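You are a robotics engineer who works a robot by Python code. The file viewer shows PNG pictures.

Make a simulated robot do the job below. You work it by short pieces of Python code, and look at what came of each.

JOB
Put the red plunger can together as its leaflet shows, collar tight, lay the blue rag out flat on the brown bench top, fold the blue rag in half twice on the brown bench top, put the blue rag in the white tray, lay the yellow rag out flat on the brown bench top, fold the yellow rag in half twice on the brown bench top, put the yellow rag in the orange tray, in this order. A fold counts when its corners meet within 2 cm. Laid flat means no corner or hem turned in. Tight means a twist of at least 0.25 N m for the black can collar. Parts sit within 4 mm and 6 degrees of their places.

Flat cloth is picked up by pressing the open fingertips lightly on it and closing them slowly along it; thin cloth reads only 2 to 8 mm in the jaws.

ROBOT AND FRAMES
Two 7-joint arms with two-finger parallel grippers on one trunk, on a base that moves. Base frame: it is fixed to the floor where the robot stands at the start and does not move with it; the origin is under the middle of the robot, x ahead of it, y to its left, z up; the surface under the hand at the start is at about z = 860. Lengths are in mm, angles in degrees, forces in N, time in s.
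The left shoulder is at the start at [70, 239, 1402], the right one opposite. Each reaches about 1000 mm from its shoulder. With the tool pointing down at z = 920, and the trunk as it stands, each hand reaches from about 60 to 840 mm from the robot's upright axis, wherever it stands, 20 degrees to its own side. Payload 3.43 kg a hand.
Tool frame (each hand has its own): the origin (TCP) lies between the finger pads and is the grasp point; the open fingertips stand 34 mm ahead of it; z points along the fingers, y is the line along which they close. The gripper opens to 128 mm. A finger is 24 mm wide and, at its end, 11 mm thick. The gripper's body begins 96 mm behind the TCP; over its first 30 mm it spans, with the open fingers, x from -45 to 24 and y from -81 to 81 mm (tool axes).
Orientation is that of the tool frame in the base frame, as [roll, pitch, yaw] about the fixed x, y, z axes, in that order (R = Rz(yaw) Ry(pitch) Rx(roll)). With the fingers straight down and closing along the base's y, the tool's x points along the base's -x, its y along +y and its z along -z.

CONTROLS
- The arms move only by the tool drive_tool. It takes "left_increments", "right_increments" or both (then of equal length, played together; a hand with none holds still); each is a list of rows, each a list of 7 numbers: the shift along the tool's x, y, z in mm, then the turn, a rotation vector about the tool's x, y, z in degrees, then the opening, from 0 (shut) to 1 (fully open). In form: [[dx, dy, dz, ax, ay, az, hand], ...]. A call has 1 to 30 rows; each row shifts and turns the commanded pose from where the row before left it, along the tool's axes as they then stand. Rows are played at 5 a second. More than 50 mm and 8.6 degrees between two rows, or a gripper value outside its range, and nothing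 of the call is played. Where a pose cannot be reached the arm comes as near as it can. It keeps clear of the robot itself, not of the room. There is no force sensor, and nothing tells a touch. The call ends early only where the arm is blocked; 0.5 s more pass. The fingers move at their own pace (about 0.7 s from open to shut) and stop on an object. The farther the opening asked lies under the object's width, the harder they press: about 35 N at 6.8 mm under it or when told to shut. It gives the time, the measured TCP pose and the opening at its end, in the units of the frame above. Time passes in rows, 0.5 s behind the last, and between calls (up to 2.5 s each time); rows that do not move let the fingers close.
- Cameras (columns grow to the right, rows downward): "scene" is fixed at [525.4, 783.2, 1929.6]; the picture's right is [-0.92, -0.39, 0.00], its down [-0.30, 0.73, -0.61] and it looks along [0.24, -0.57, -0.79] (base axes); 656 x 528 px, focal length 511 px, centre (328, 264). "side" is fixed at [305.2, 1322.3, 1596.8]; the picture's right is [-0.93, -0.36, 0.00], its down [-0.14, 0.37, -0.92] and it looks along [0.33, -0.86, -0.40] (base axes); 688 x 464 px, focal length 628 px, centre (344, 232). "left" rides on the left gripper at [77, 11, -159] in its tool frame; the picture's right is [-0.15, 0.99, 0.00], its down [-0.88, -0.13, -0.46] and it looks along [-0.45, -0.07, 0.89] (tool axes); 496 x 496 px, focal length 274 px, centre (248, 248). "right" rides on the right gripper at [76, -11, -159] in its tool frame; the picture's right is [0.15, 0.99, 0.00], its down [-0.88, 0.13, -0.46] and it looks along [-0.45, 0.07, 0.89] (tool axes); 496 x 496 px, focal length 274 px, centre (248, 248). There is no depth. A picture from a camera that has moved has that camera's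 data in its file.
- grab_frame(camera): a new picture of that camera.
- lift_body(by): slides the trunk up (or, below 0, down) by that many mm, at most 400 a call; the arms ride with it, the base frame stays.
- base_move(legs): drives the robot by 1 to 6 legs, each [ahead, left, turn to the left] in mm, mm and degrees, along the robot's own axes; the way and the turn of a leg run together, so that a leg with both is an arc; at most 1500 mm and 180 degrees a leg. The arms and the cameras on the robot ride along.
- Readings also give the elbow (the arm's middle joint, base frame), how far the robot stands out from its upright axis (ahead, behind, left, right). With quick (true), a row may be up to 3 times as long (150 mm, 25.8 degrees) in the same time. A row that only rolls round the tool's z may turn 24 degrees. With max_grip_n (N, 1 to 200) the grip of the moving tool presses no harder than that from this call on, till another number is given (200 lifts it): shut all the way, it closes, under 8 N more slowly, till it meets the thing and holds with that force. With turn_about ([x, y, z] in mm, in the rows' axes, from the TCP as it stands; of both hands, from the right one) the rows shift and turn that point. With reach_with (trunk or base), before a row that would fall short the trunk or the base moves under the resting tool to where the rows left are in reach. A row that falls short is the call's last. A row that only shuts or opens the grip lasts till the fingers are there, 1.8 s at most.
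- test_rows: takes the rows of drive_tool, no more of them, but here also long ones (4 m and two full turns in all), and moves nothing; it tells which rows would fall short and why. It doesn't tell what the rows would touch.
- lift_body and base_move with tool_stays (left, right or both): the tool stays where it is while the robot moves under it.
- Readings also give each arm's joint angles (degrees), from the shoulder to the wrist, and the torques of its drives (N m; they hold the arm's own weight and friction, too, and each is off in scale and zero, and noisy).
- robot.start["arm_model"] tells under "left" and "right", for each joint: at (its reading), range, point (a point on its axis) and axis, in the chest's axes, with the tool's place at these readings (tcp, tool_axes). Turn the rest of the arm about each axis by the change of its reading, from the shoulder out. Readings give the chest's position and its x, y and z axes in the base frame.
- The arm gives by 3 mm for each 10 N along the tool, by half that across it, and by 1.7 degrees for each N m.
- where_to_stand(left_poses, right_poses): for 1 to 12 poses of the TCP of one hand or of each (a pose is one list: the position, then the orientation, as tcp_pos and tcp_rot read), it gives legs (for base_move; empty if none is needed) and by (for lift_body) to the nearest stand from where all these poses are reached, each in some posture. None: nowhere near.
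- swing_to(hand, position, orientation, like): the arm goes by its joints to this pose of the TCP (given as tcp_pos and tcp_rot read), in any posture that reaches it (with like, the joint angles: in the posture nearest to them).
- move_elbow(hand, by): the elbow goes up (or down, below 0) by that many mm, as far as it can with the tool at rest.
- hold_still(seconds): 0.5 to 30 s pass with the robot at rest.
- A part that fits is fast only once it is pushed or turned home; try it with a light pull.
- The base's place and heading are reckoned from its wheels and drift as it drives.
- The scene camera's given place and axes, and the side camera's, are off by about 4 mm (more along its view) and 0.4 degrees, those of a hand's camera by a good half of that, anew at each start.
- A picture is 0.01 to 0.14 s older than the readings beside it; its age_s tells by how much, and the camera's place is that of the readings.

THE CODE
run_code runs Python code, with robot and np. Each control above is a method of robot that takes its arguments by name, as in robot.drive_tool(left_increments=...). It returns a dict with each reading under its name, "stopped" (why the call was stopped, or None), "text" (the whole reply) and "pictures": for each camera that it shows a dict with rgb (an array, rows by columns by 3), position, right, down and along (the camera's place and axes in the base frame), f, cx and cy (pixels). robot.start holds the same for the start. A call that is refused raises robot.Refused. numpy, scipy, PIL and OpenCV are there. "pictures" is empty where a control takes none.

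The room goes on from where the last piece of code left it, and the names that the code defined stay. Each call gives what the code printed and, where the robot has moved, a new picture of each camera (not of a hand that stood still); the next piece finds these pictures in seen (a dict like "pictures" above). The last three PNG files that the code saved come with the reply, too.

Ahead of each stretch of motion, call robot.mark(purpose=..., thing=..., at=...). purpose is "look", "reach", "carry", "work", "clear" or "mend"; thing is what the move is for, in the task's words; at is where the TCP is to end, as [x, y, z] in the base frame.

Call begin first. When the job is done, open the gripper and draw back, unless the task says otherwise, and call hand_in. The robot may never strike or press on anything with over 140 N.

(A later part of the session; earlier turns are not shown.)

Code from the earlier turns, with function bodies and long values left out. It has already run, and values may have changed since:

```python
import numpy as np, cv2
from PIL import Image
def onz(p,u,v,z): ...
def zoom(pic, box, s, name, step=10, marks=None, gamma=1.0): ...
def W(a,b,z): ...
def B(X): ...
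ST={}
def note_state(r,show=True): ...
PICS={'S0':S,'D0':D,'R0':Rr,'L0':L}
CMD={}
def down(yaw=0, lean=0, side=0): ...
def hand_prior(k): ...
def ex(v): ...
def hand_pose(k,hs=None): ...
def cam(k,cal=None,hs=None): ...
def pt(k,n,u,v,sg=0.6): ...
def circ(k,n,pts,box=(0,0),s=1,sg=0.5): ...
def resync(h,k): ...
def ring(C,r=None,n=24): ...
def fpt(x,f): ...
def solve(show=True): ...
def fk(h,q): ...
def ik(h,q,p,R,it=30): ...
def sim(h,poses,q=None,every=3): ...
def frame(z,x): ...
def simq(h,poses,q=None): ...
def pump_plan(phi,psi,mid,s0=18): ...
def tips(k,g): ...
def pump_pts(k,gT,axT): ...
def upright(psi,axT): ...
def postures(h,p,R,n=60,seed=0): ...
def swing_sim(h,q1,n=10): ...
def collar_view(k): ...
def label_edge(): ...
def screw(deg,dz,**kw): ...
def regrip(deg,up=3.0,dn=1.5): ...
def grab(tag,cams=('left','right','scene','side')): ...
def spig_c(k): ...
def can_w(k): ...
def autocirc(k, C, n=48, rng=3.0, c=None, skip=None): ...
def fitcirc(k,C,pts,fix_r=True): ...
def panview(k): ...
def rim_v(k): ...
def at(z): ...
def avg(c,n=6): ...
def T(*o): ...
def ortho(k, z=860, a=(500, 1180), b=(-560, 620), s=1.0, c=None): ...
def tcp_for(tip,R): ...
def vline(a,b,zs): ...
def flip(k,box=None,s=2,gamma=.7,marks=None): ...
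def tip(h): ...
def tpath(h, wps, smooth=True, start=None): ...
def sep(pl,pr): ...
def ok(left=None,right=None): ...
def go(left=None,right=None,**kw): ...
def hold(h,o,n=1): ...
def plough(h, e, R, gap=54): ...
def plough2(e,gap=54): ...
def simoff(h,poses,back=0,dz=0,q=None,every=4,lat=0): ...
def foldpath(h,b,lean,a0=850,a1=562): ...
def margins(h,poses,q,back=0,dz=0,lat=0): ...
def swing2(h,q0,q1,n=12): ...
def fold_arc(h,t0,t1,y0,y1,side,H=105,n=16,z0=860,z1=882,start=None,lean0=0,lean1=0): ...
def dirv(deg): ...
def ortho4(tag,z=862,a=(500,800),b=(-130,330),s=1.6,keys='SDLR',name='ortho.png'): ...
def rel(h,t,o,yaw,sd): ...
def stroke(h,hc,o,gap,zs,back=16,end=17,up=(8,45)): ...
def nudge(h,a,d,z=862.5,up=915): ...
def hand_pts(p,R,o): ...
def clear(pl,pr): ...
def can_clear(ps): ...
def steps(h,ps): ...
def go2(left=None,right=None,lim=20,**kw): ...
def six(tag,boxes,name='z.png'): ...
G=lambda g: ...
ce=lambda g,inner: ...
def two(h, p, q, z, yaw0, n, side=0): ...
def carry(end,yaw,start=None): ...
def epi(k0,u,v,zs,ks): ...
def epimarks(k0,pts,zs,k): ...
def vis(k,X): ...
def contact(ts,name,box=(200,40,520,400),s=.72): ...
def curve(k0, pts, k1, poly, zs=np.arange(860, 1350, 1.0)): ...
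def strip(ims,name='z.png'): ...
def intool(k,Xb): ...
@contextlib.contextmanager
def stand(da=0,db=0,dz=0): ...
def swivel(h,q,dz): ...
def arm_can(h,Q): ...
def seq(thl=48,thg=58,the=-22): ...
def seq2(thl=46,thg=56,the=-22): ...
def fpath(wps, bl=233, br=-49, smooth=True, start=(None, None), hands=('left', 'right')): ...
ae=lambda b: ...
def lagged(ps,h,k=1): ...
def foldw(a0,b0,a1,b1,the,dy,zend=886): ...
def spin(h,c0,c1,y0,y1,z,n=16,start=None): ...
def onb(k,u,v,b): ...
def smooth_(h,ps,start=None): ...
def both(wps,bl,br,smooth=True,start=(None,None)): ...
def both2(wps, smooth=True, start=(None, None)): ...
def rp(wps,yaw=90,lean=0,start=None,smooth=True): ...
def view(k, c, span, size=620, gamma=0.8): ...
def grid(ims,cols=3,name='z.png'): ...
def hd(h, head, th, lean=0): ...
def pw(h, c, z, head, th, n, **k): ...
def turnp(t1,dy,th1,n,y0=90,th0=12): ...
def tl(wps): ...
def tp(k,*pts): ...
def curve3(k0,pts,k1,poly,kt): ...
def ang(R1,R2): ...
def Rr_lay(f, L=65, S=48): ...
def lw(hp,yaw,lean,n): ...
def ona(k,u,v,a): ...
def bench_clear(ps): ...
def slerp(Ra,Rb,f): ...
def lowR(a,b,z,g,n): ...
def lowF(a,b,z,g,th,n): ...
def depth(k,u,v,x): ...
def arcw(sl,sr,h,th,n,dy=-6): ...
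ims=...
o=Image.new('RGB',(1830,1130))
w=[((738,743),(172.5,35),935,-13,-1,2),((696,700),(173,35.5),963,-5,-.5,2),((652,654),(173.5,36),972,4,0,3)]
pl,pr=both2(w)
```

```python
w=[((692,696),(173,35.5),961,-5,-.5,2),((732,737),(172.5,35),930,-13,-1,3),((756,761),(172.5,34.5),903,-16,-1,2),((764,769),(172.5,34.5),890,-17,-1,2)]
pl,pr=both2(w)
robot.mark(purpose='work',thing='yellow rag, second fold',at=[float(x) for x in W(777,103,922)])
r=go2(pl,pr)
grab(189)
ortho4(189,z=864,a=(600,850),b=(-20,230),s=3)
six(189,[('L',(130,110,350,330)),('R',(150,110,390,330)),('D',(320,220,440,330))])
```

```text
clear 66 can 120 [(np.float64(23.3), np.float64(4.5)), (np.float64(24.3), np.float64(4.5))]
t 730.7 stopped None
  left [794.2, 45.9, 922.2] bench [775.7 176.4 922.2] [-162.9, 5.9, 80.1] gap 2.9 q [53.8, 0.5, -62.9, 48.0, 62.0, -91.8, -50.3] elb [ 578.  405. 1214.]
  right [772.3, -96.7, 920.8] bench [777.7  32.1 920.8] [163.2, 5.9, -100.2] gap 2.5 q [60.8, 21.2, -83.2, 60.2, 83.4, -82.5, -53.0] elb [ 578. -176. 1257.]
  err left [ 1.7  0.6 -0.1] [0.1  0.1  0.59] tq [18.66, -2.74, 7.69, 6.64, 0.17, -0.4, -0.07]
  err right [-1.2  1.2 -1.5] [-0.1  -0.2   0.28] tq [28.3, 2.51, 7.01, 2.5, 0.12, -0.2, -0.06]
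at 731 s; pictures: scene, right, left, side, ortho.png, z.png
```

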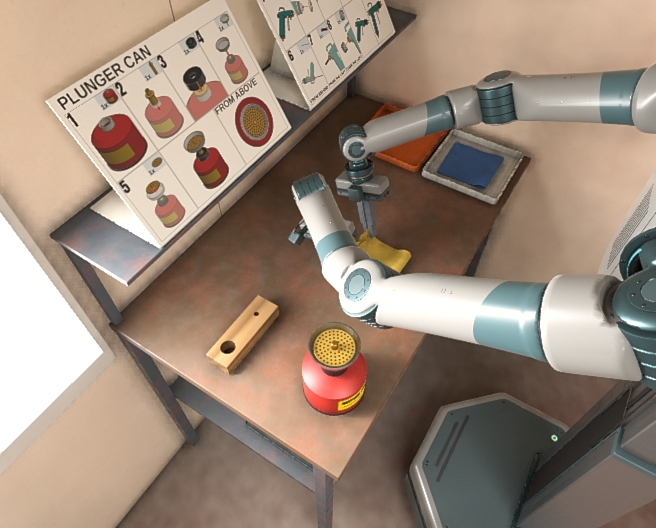

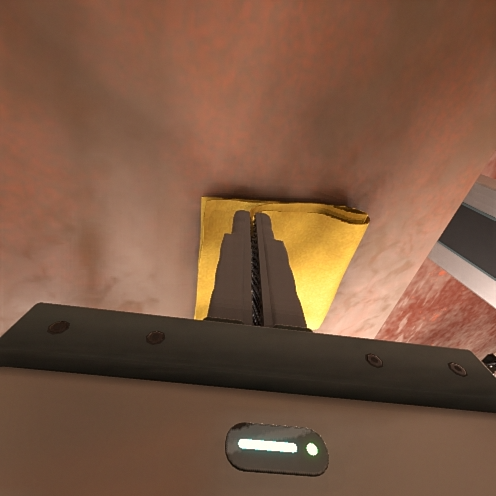

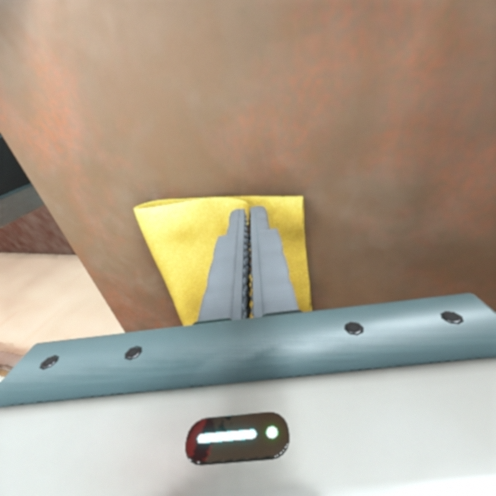

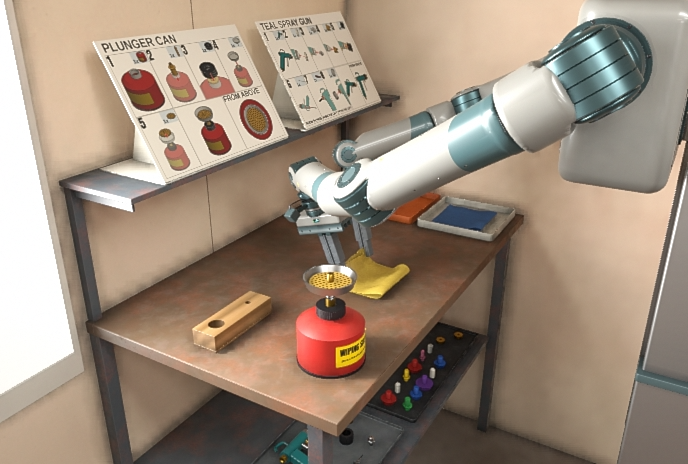

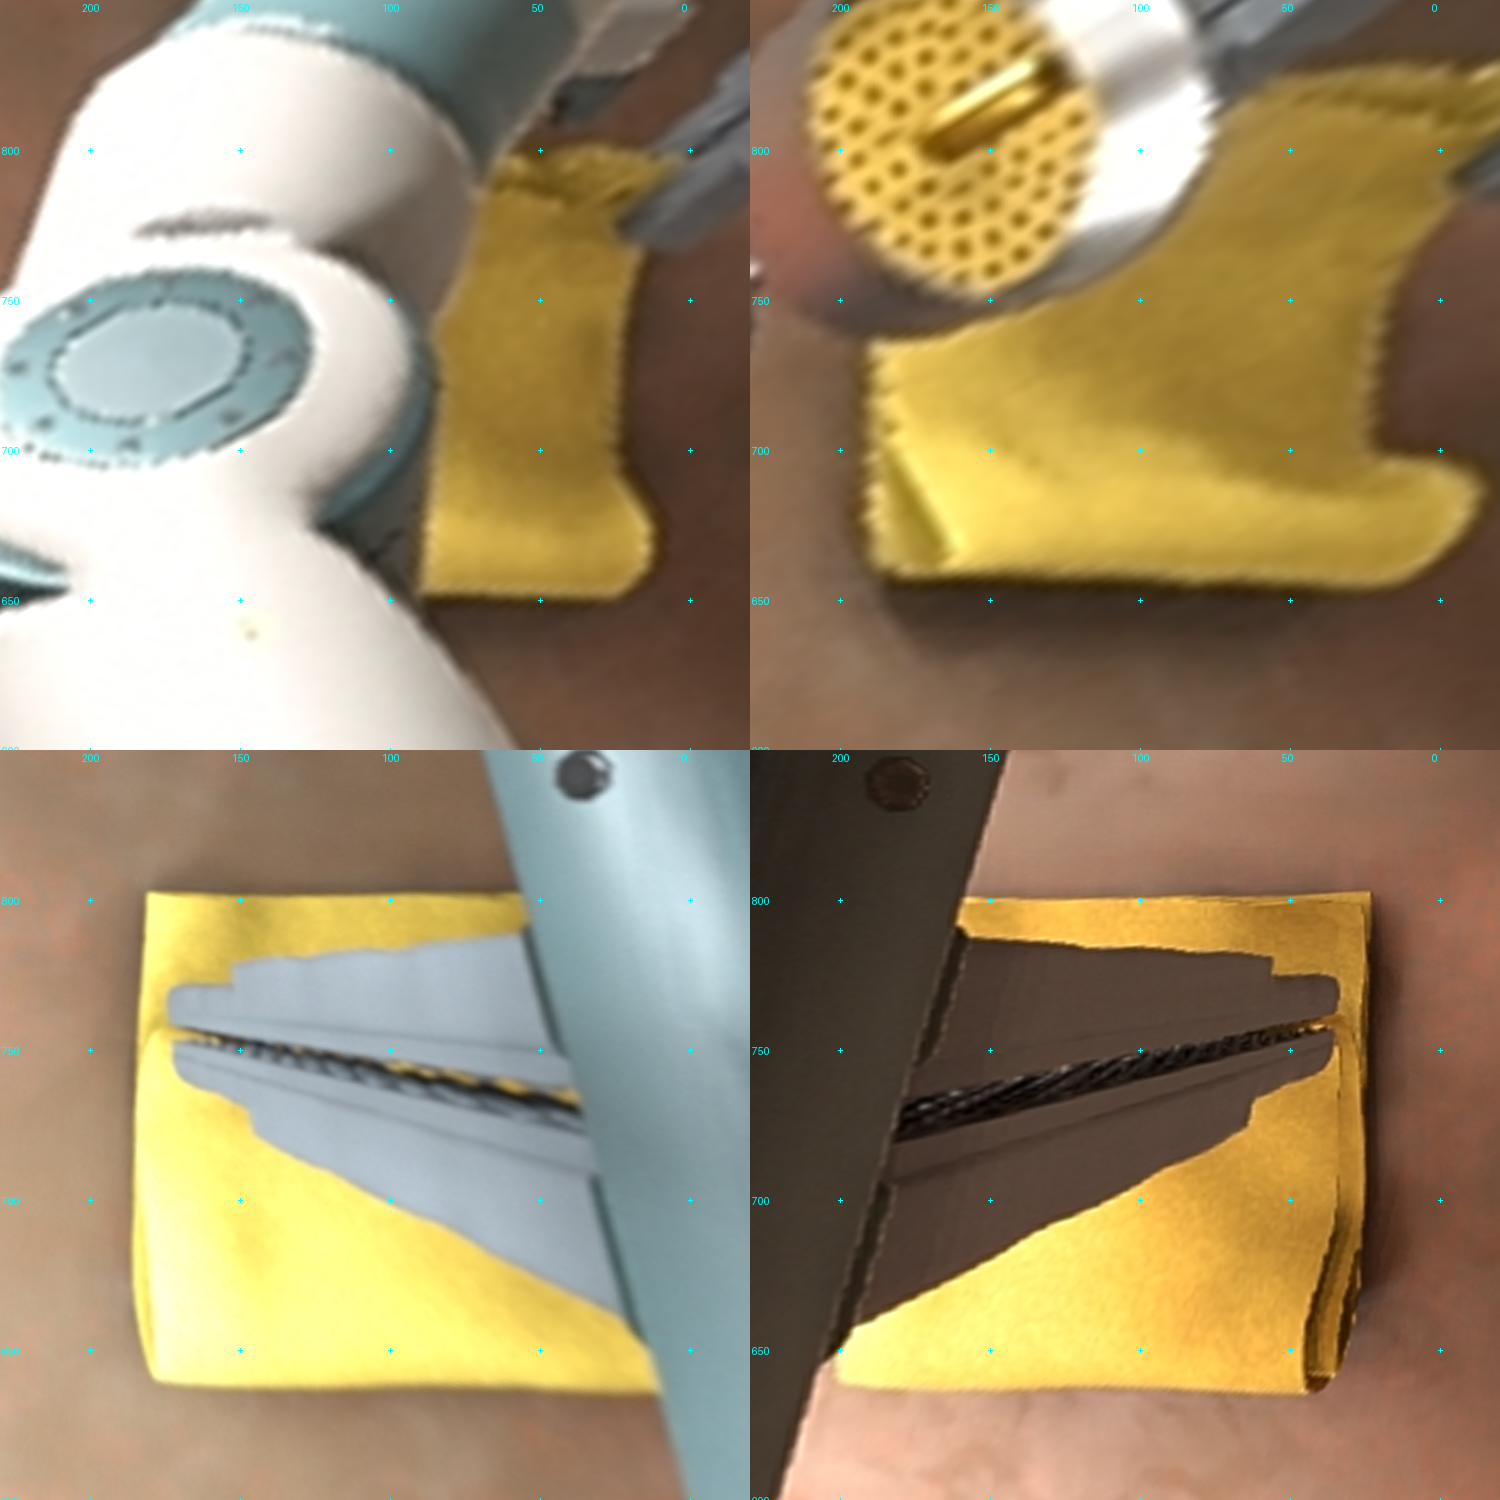

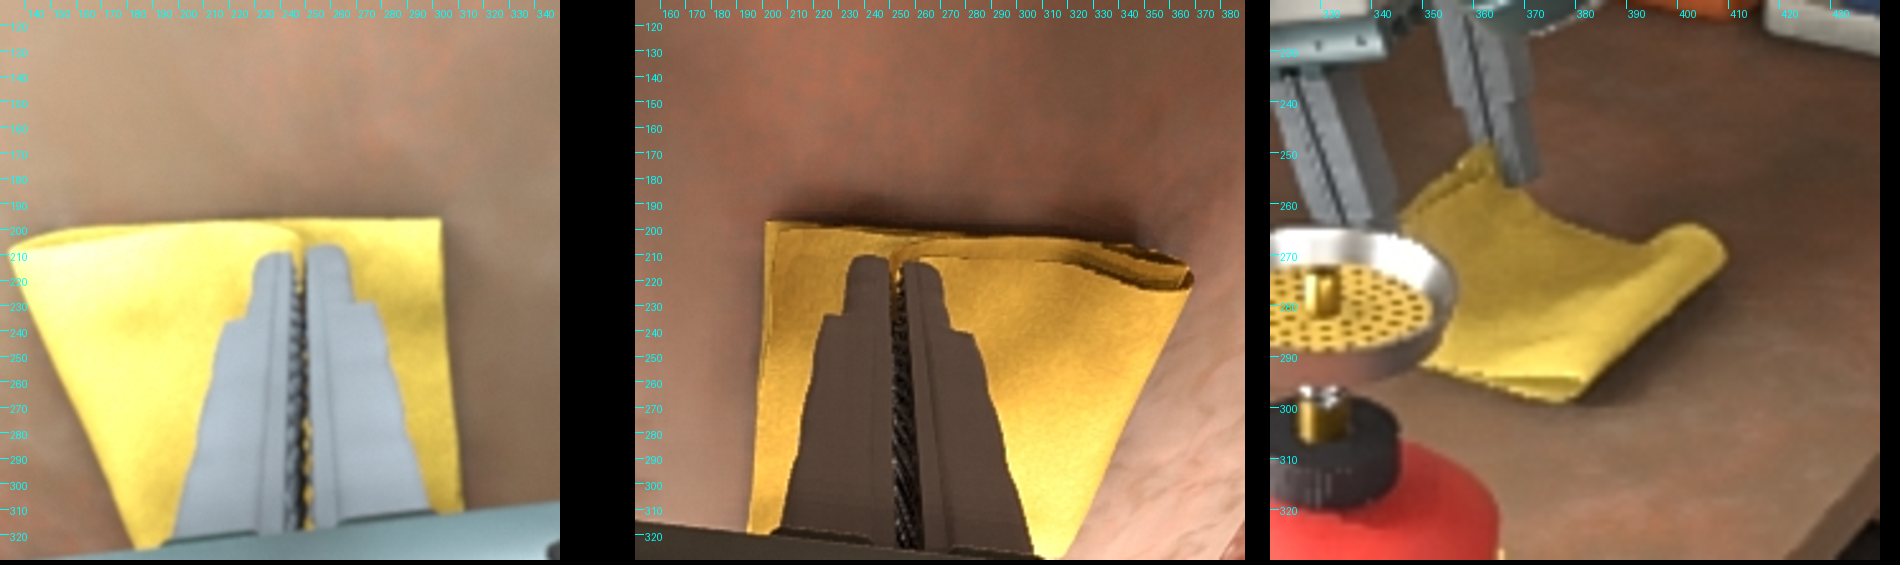

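```python
bb=(171,32.5)
pl,pr=both2([((769,774),bb,880,-17,-1,2),((772,777),bb,880,-16,-1,2,G(18)),((796,800),bb,882,-9,-1,3,G(26)),((800,804),bb,897,-5,-1,2),((785,785),(182,28),940,2,-1,3,G(40))])
robot.mark(purpose='clear',thing='yellow rag, second fold',at=[float(x) for x in W(785,104,974)])
r=go2(pl,pr)
note_state(robot.hold_still(seconds=0.5),False)
grab(190)
ortho4(190,z=866,a=(600,850),b=(-20,230),s=3)
six(190,[('L',(80,130,330,330)),('R',(180,130,420,330)),('D',(320,220,440,330))])
```

```text
clear 66 can 126 [(np.float64(16.2), np.float64(2.3)), (np.float64(16.4), np.float64(2.3))]
t 734.1 stopped None
  left [804.6, 54.6, 972.6] bench [784.6 186.6 972.6] [178.3, 5.8, 79.8] gap 39.9 q [52.0, 10.9, -65.8, 77.0, 51.9, -88.4, -33.9] elb [ 568.  479. 1203.]
  right [777.2, -105.1, 972.6] bench [783.9  24.6 972.6] [-178.1, 5.9, -100.5] gap 40.0 q [62.6, 32.0, -84.6, 86.3, 68.9, -73.3, -34.4] elb [ 557. -250. 1285.]
  err left [ 0.7  1.1 -1.2] [0.2  0.3  0.27] tq [17.43, -0.39, 11.29, 6.48, 0.08, -0.05, -0.18]
  err right [ 0.1  0.1 -1.2] [-0.1   0.1   0.01] tq [26.75, 5.29, 9.76, 3.47, 0.01, 0.41, -0.1]
at 735 s; pictures: scene, right, left, side, ortho.png, z.png
```

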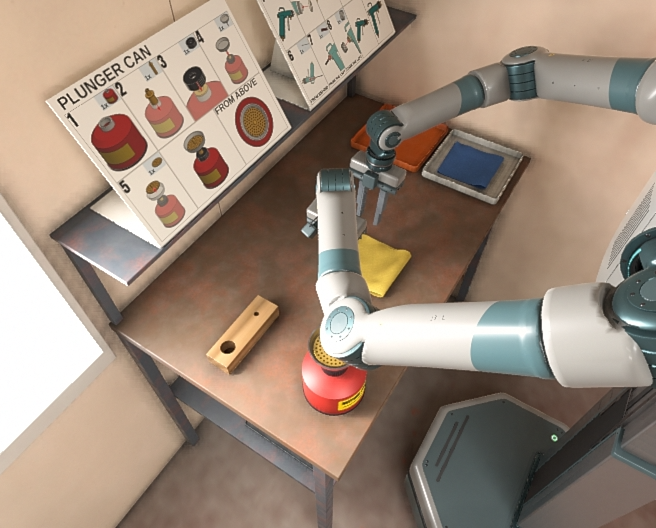

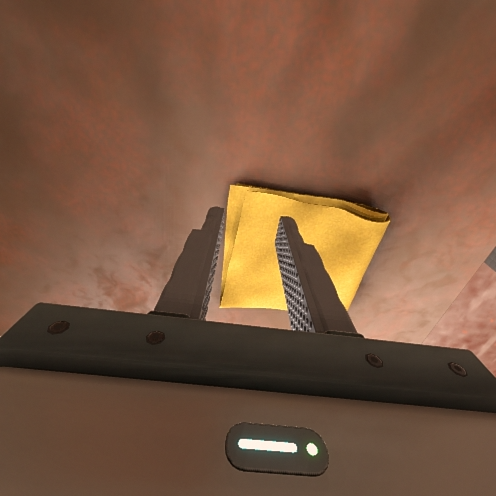

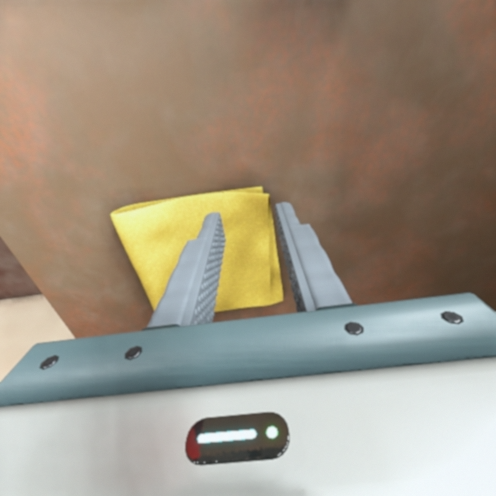

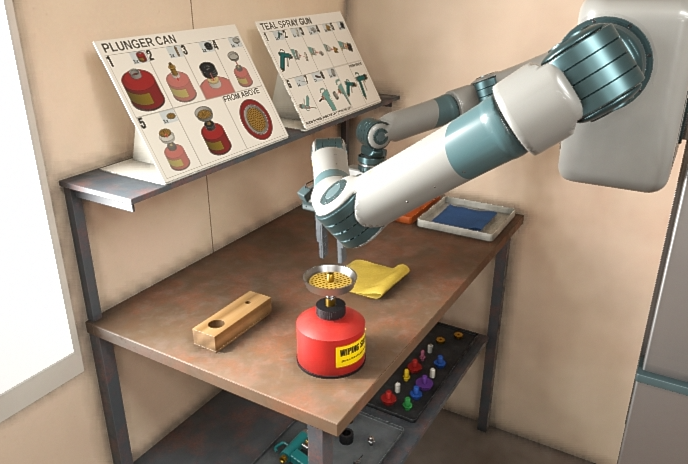

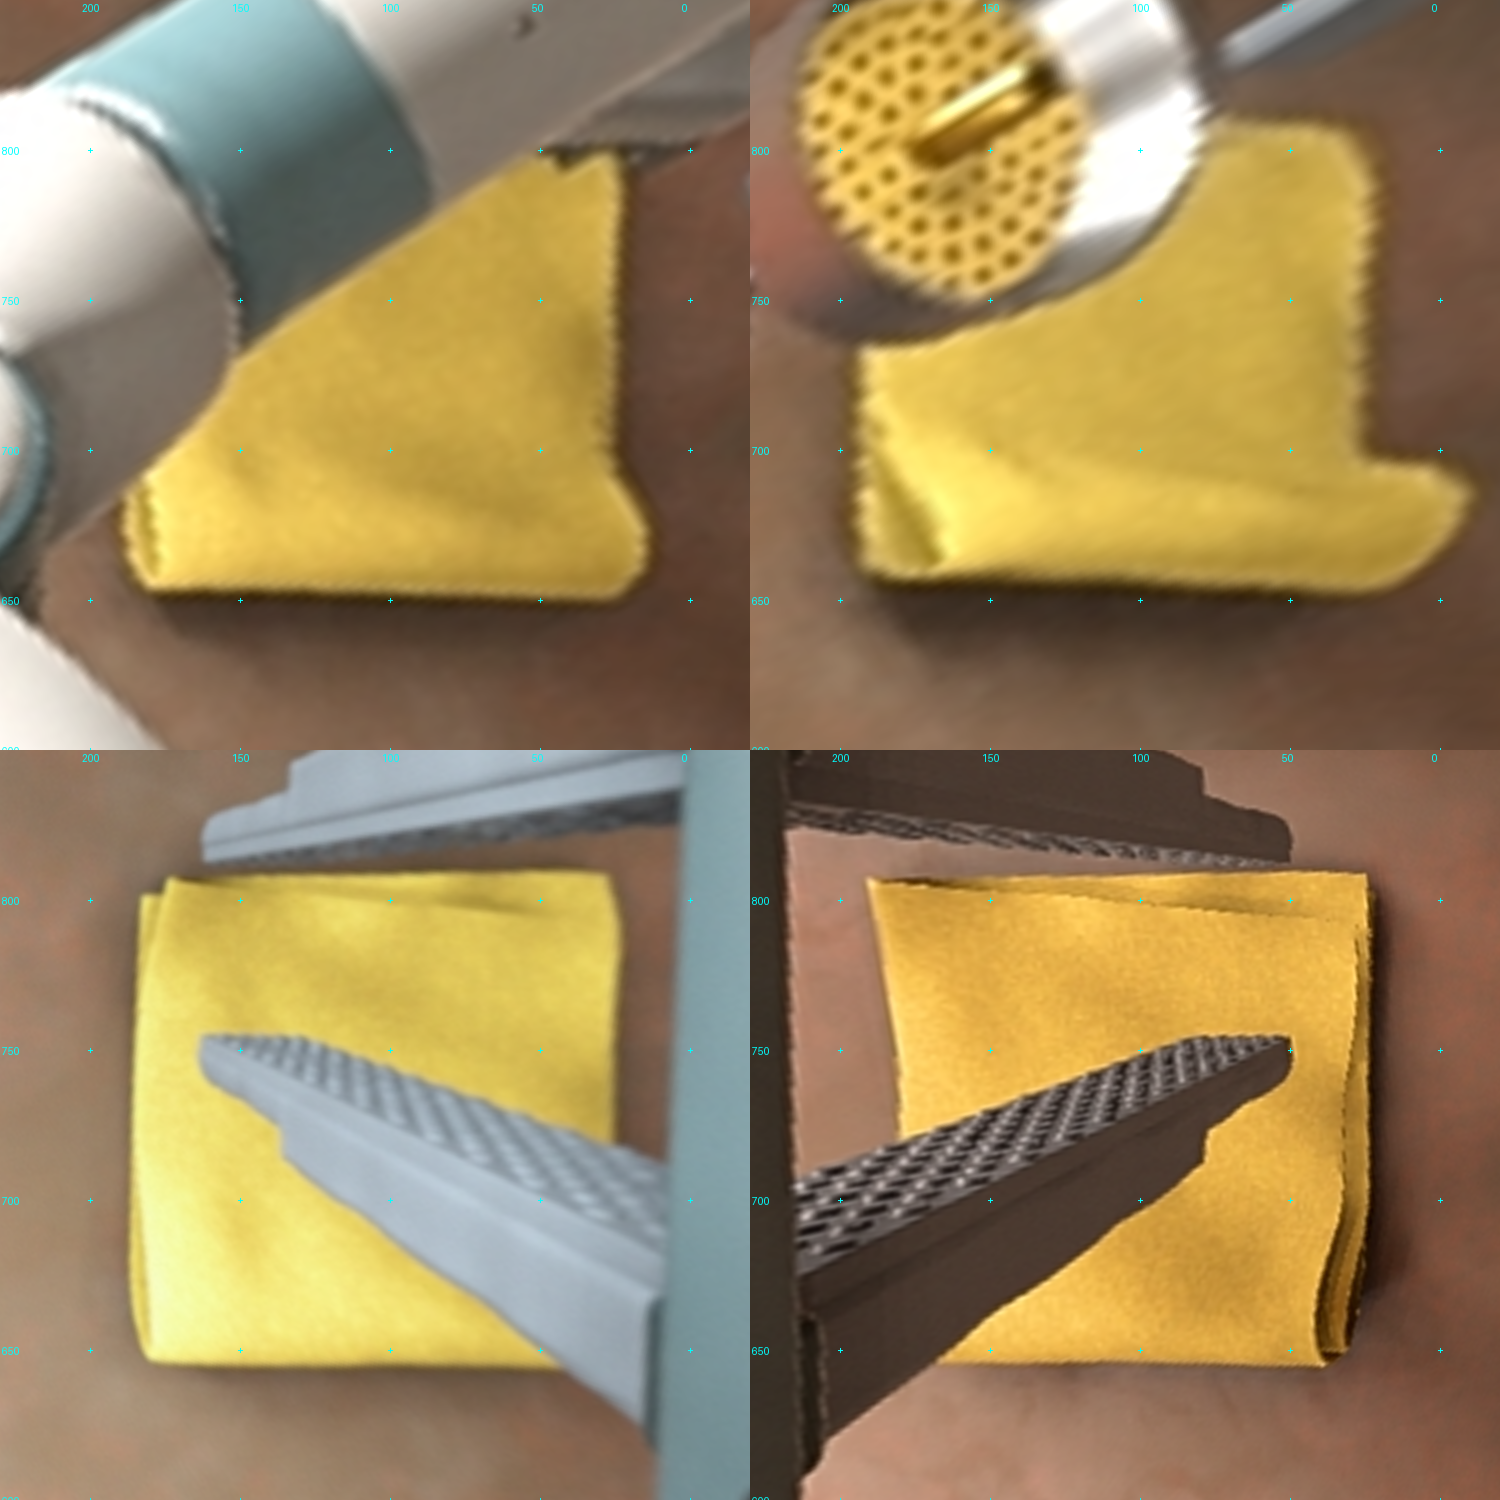

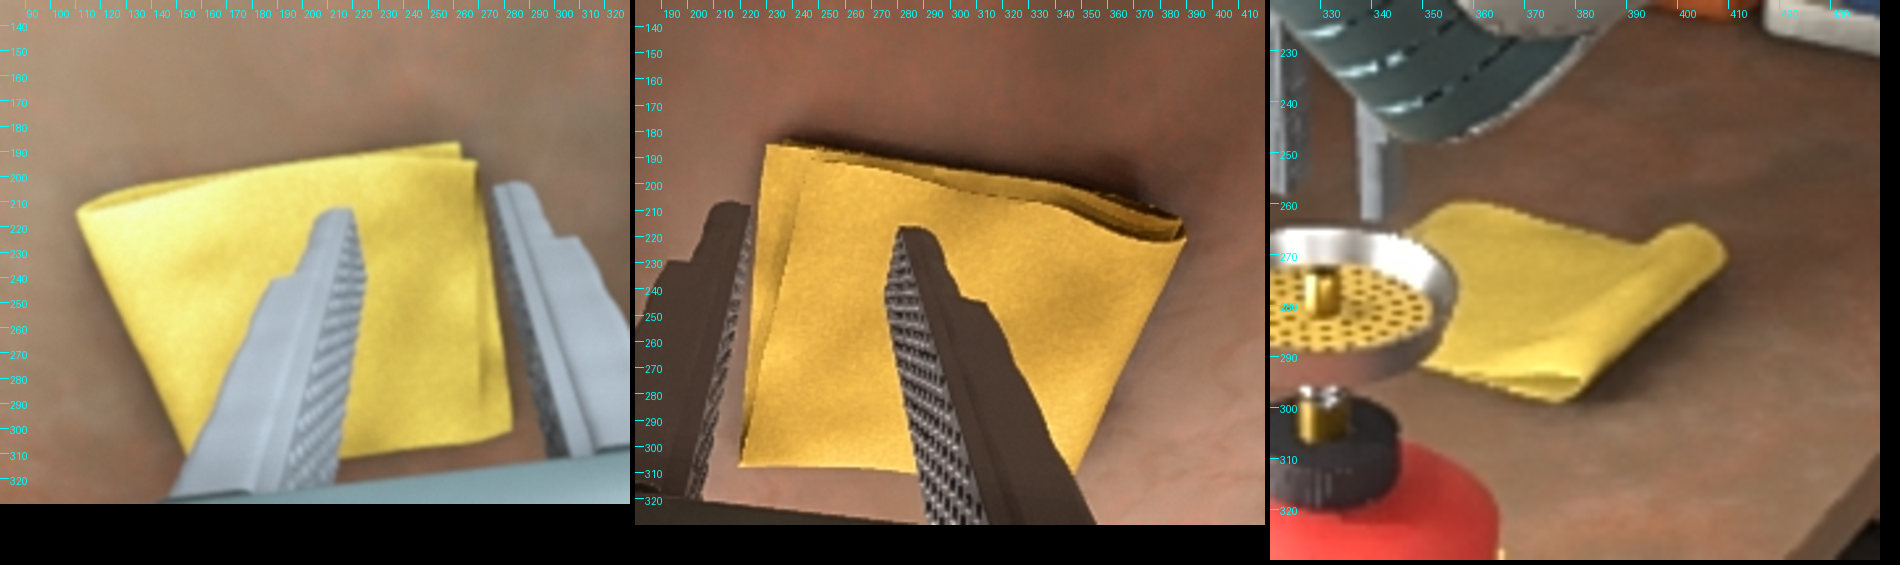

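```python
ims=[zoom(PICS['R190'],(220,172,280,222),10,None),zoom(PICS['L190'],(240,270,290,315),11,None),zoom(PICS['L190'],(235,175,285,220),11,None),zoom(PICS['R190'],(205,280,255,322),11,None),zoom(PICS['R190'],(330,185,400,240),8,None),zoom(PICS['D190'],(340,250,380,280),14,None)]
o=Image.new('RGB',(1830,1040))
for i,im in enumerate(ims):o.paste(im,((i%3)*610,(i//3)*520))
o.save('z.png')
def hp(k,box,s,sig=3,g=5):
    im=PICS[k]['rgb'].astype(np.float32)[box[1]:box[3],box[0]:box[2]].mean(2)
    im=cv2.resize(im,None,fx=s,fy=s,interpolation=cv2.INTER_CUBIC);b=cv2.GaussianBlur(im,(0,0),sig*s)
    return Image.fromarray(np.clip(128+g*(cv2.GaussianBlur(im,(0,0),.5*s)-b),0,255).astype(np.uint8)).convert('RGB')
strip([hp('R190',(220,172,280,222),12),hp('L190',(240,270,290,315),12)],'z2.png')
```

```text
at 735 s; pictures: z.png, z2.png
```

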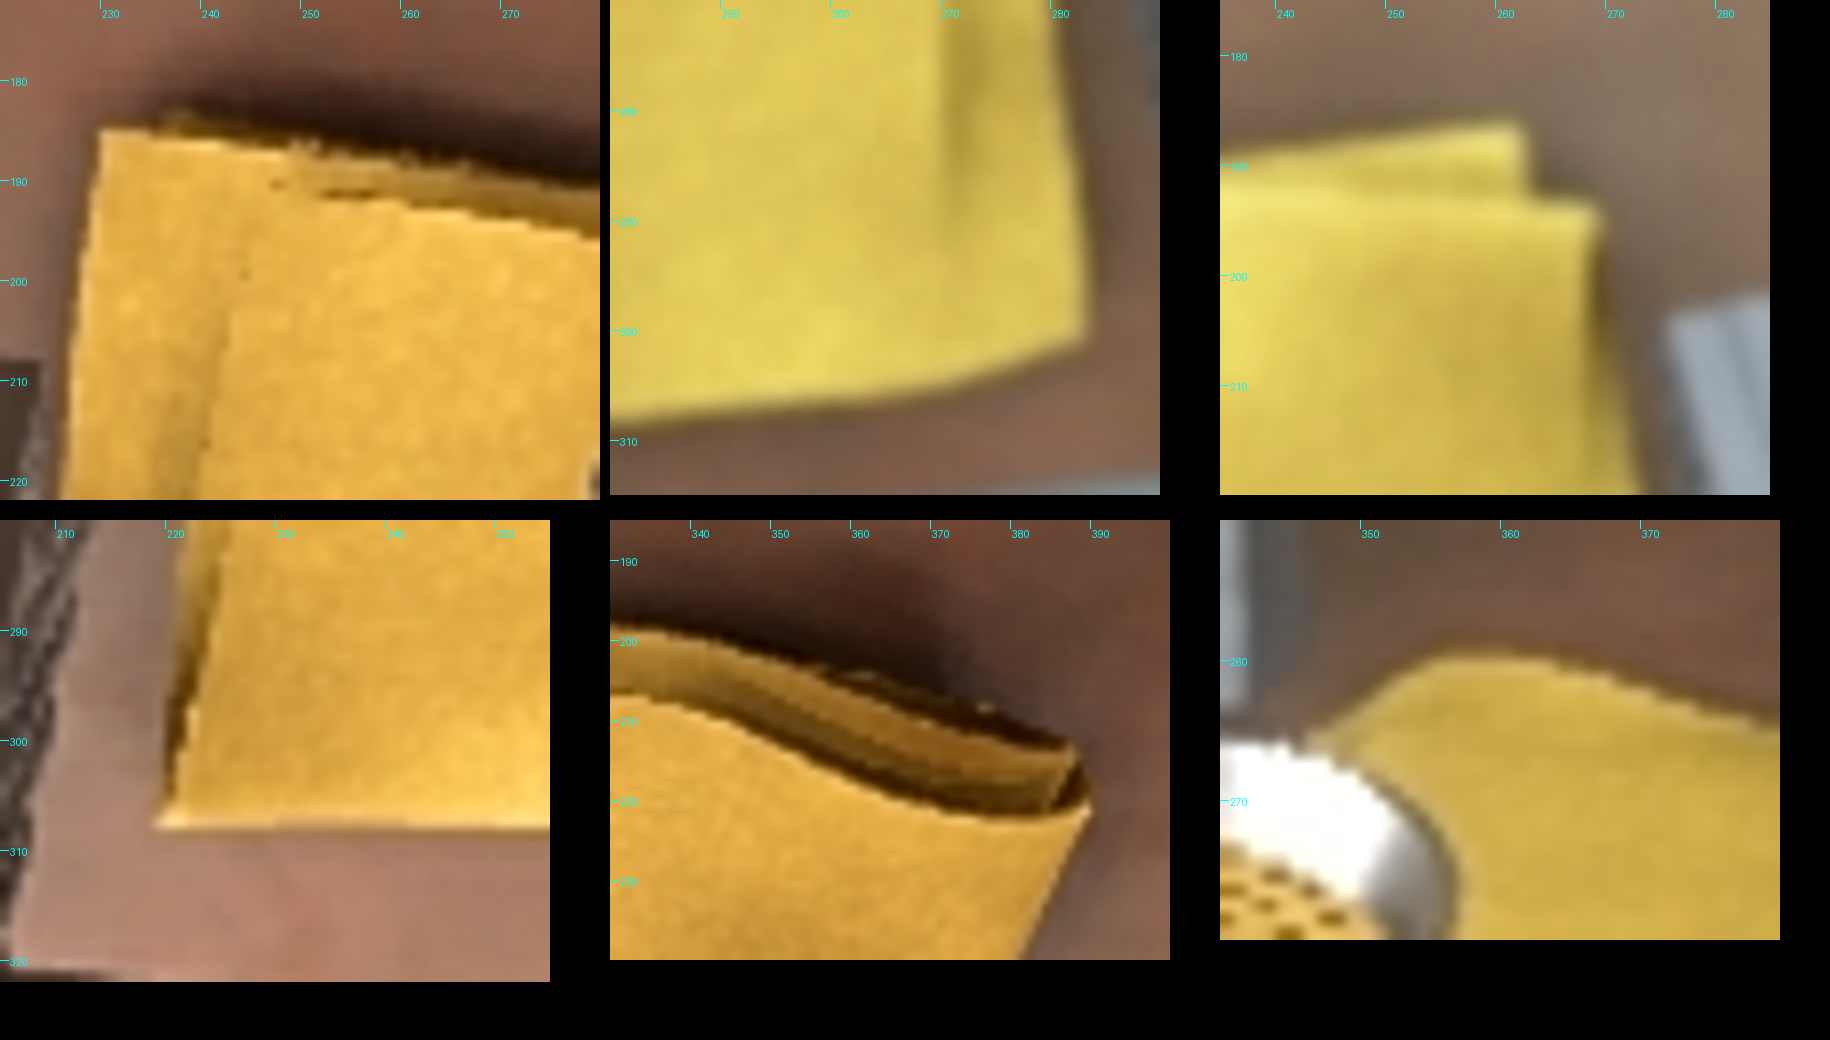

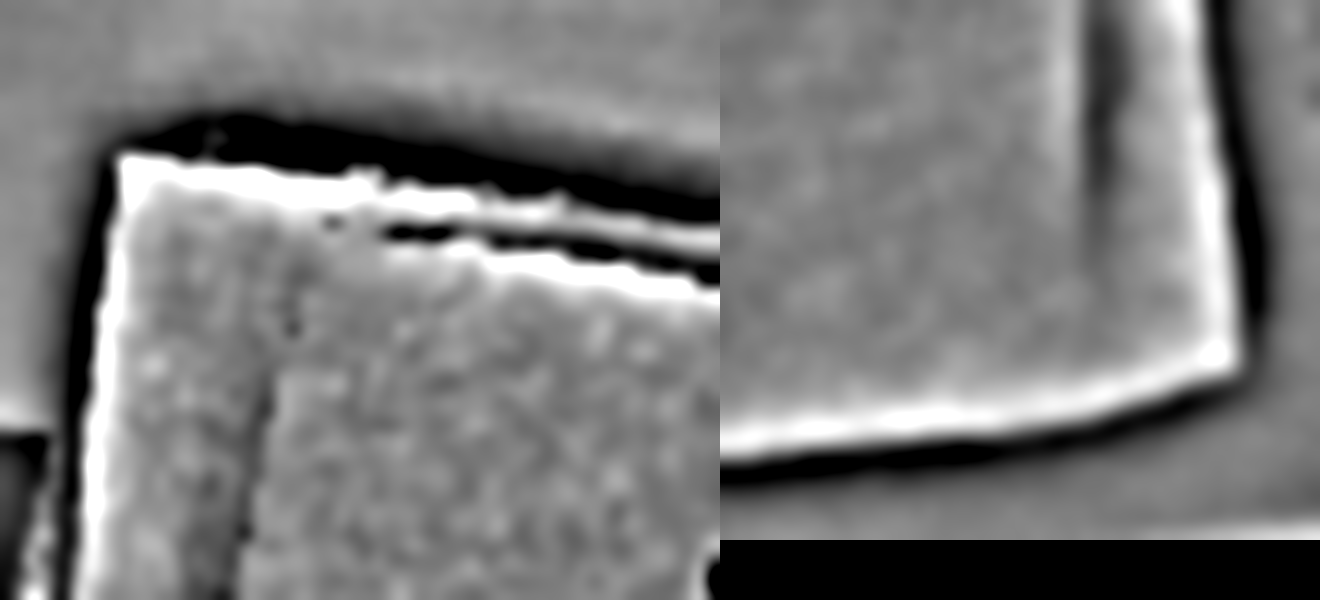

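```python
c3=B(onz(cam('R190'),230,184.7,866));c4=B(onz(cam('R190'),246,190.3,868.5));c1=B(onz(cam('R190'),237,182.5,861))
print(c1,c3,c4,np.linalg.norm(c3-c4).round(1),np.linalg.norm(c1-c4).round(1),np.linalg.norm(c1-c3).round(1))
print(T(('R190',230,184.7),('L190',283,300.5)),T(('L190',269.3,193.5),('R190',219.2,307.7)),B(onz(cam('L190'),262.3,186.2,862)))
ortho('S173',z=882,a=(500,1080),b=(-560,-200),s=1.8).save('o.png')
strip([ortho('S173',z=882,a=(500,1080),b=(-560,-200),s=1.8),ortho('D173',z=882,a=(500,1080),b=(-560,-200),s=1.8),ortho('S173',z=864,a=(500,1080),b=(-560,-200),s=1.8)],'z.png')
print(ST['chest position'],B(ST['chest position']),[k for k in ST.keys()])
```

```text
[802.8  23.2 861. ] [809.   24.5 866. ] [793.   26.9 868.5] 16.4 12.9 8.1
(array([809. ,  25.6, 863.1]), [0.3, 0.3]) (array([806.9, 179. , 877.4]), [0.2, 0.2]) [802.1 181.6 862. ]
[185.4, 162.1, 1457.2] [ 156.1  190.5 1457.2] ['stopped', 'clock', 'left_tcp_pos', 'left_tcp_rot', 'left_finger_gap', 'left_joint angles', 'left_joint torques', 'left_elbow', 'right_tcp_pos', 'right_tcp_rot', 'right_finger_gap', 'right_joint angles', 'right_joint torques', 'right_elbow', 'trunk travel left (down, up)', 'robot x, y, heading', 'stands out', 'chest position', 'chest axes', 'arm_model', "left joints allow a turn about the tool's z of", "right joints allow a turn about the tool's z of", 'left hand out of reach, approached as far as the arm can', 'right hand out of reach, approached as far as the arm can']
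at 735 s; pictures: o.png, z.png
```

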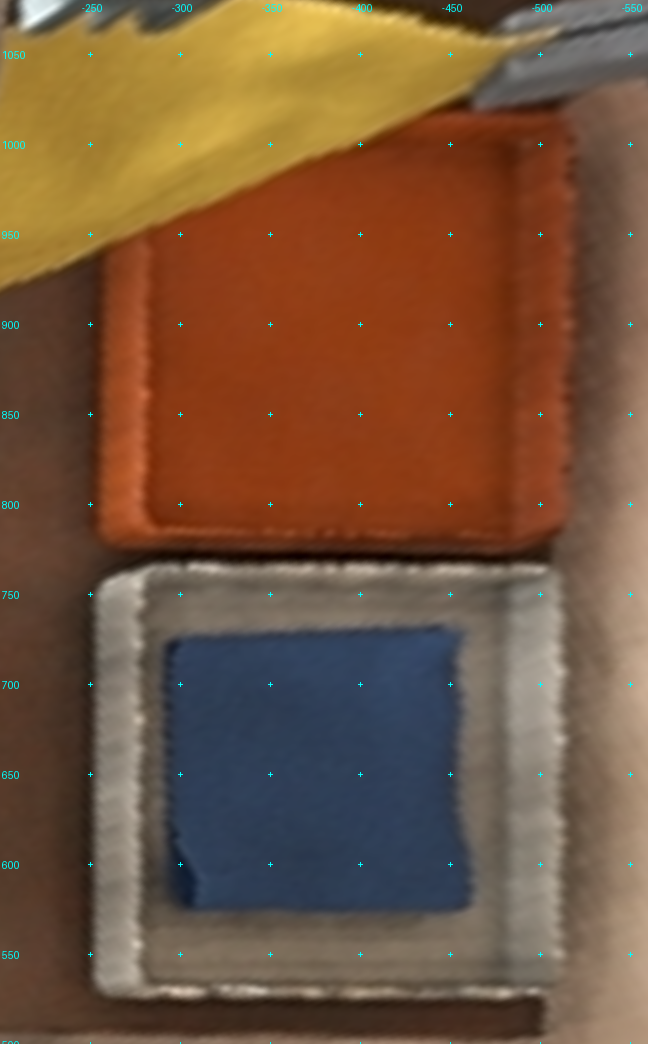

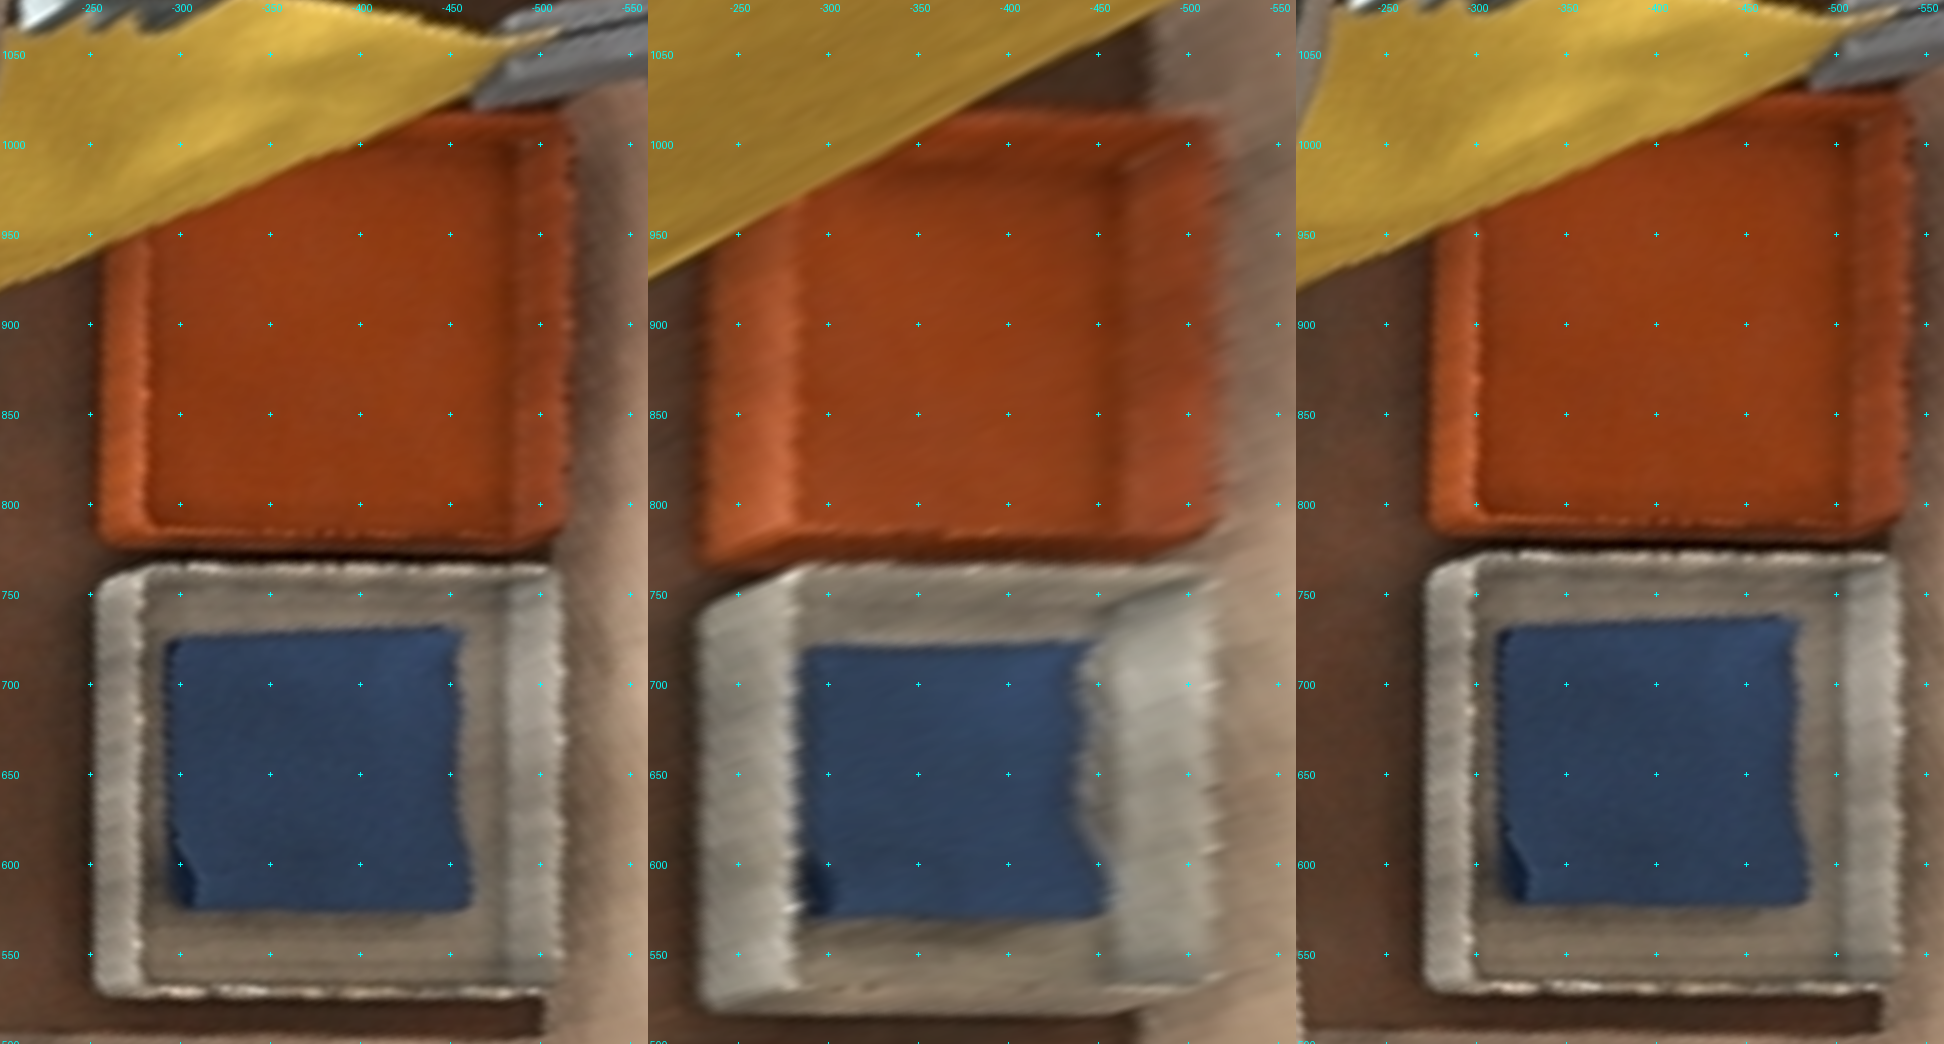

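```python
pl=tpath('left',[dict(t=(770,260,1000),R=down(270,18),n=5),dict(t=(750,290,1080),R=down(270,35),o=G(50),n=5)])
pr1=tpath('right',[dict(t=(772,50,925),R=down(90),o=G(64),n=3),dict(t=(748,102,882),n=4),dict(t=(748,102,862),n=3)])
pr2=tpath('right',[dict(t=(741,100,862),n=2),dict(t=(592,62,862),R=down(88),n=9),dict(t=(583,60,862),n=2)],start=pr1[-1])
print(ok(pl,pr1+pr2),clear(pl,pr1+pr2))
for h,p in(('left',pl),('right',pr1+pr2)):
    Q,e,m=simq(h,p);print('  ',h,round(e,1),m,arm_can(h,Q),Q[-1].round());assert arm_can(h,Q)>40
robot.mark(purpose='reach',thing='yellow rag, folded',at=[float(x) for x in W(748,102,896)])
r=go2(pl,pr1)
robot.mark(purpose='carry',thing='yellow rag, to the bench edge',at=[float(x) for x in W(583,60,896)])
ez=ST['right_tcp_pos'][2]-CMD['right'][0][2];print('press',ez)
assert 1.2<ez<7
r=go2(None,pr2)
grab(191)
ortho4(191,z=866,a=(450,700),b=(-60,190),s=3,keys='SDRL')
six(191,[('R',(60,60,460,330)),('D',(380,240,490,330))])
```

```text
True [90, 101, 108, 112, 121, 125, 117, 112, 113, 119, 122, 123, 123, 126, 130, 134, 139, 146, 154, 164, 170, 176, 181, 183, 183]
   left 0.2 [111.  35.  82.  45.  84.  27. 129.] 101 [ 45.  35. -44.  99.  80. -83. -43.]
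   right 0.3 [107.  43.  53.  34.  95.  36. 138.] 260 [ 51.  33. -94. 110.  50. -79.  -6.]
clear 90 can 96 [(np.float64(20.9), np.float64(3.4)), (np.float64(17.9), np.float64(2.1))]
t 738.2 stopped None
  left [791.8, 183.4, 1107.8] bench [ 750.7  311.6 1107.8] [-179.9, 34.6, 81.1] gap 50.0 q [44.7, 34.7, -44.2, 100.1, 79.1, -83.2, -42.2] elb [ 494.  654. 1216.]
  right [755.1, -20.5, 897.7] bench [748.1 104.4 897.7] [-179.8, -0.1, -99.2] gap 63.7 q [58.5, 20.2, -90.1, 79.4, 61.9, -74.3, -27.4] elb [ 569. -170. 1240.]
  err left [ 0.7  2.1 -0.1] [0.4  0.08 0.54] tq [15.89, 7.68, 11.46, 5.73, 0.3, 0.25, -0.08]
  err right [0.1 2.4 1.7] [-0.1 -0.2  0.3] tq [23.34, 1.72, 5.99, 2.46, -0.1, 0.38, -0.01]
press 1.7000000000000455
clear 123 can 105 [(np.float64(17.1), np.float64(0.2))]
t 741.4 stopped None
  left [792.2, 183.0, 1107.7] bench [ 751.1  311.2 1107.7] [-179.9, 34.6, 81.1] gap 50.0 q [44.7, 34.6, -44.3, 100.0, 79.1, -83.2, -42.2] elb [ 494.  654. 1216.]
  right [587.3, -36.2, 899.4] bench [585.2  61.2 899.4] [-179.3, 0.1, -101.3] gap 64.1 q [51.3, 33.4, -94.2, 110.6, 49.2, -78.8, -5.9] elb [ 509. -260. 1221.]
  err right [2.2 1.2 3.4] [ 0.08 -0.7   0.2 ] tq [15.11, 6.31, 3.22, 3.95, 0.43, -0.17, 0.08]
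at 741 s; pictures: scene, right, left, side, ortho.png, z.png
```

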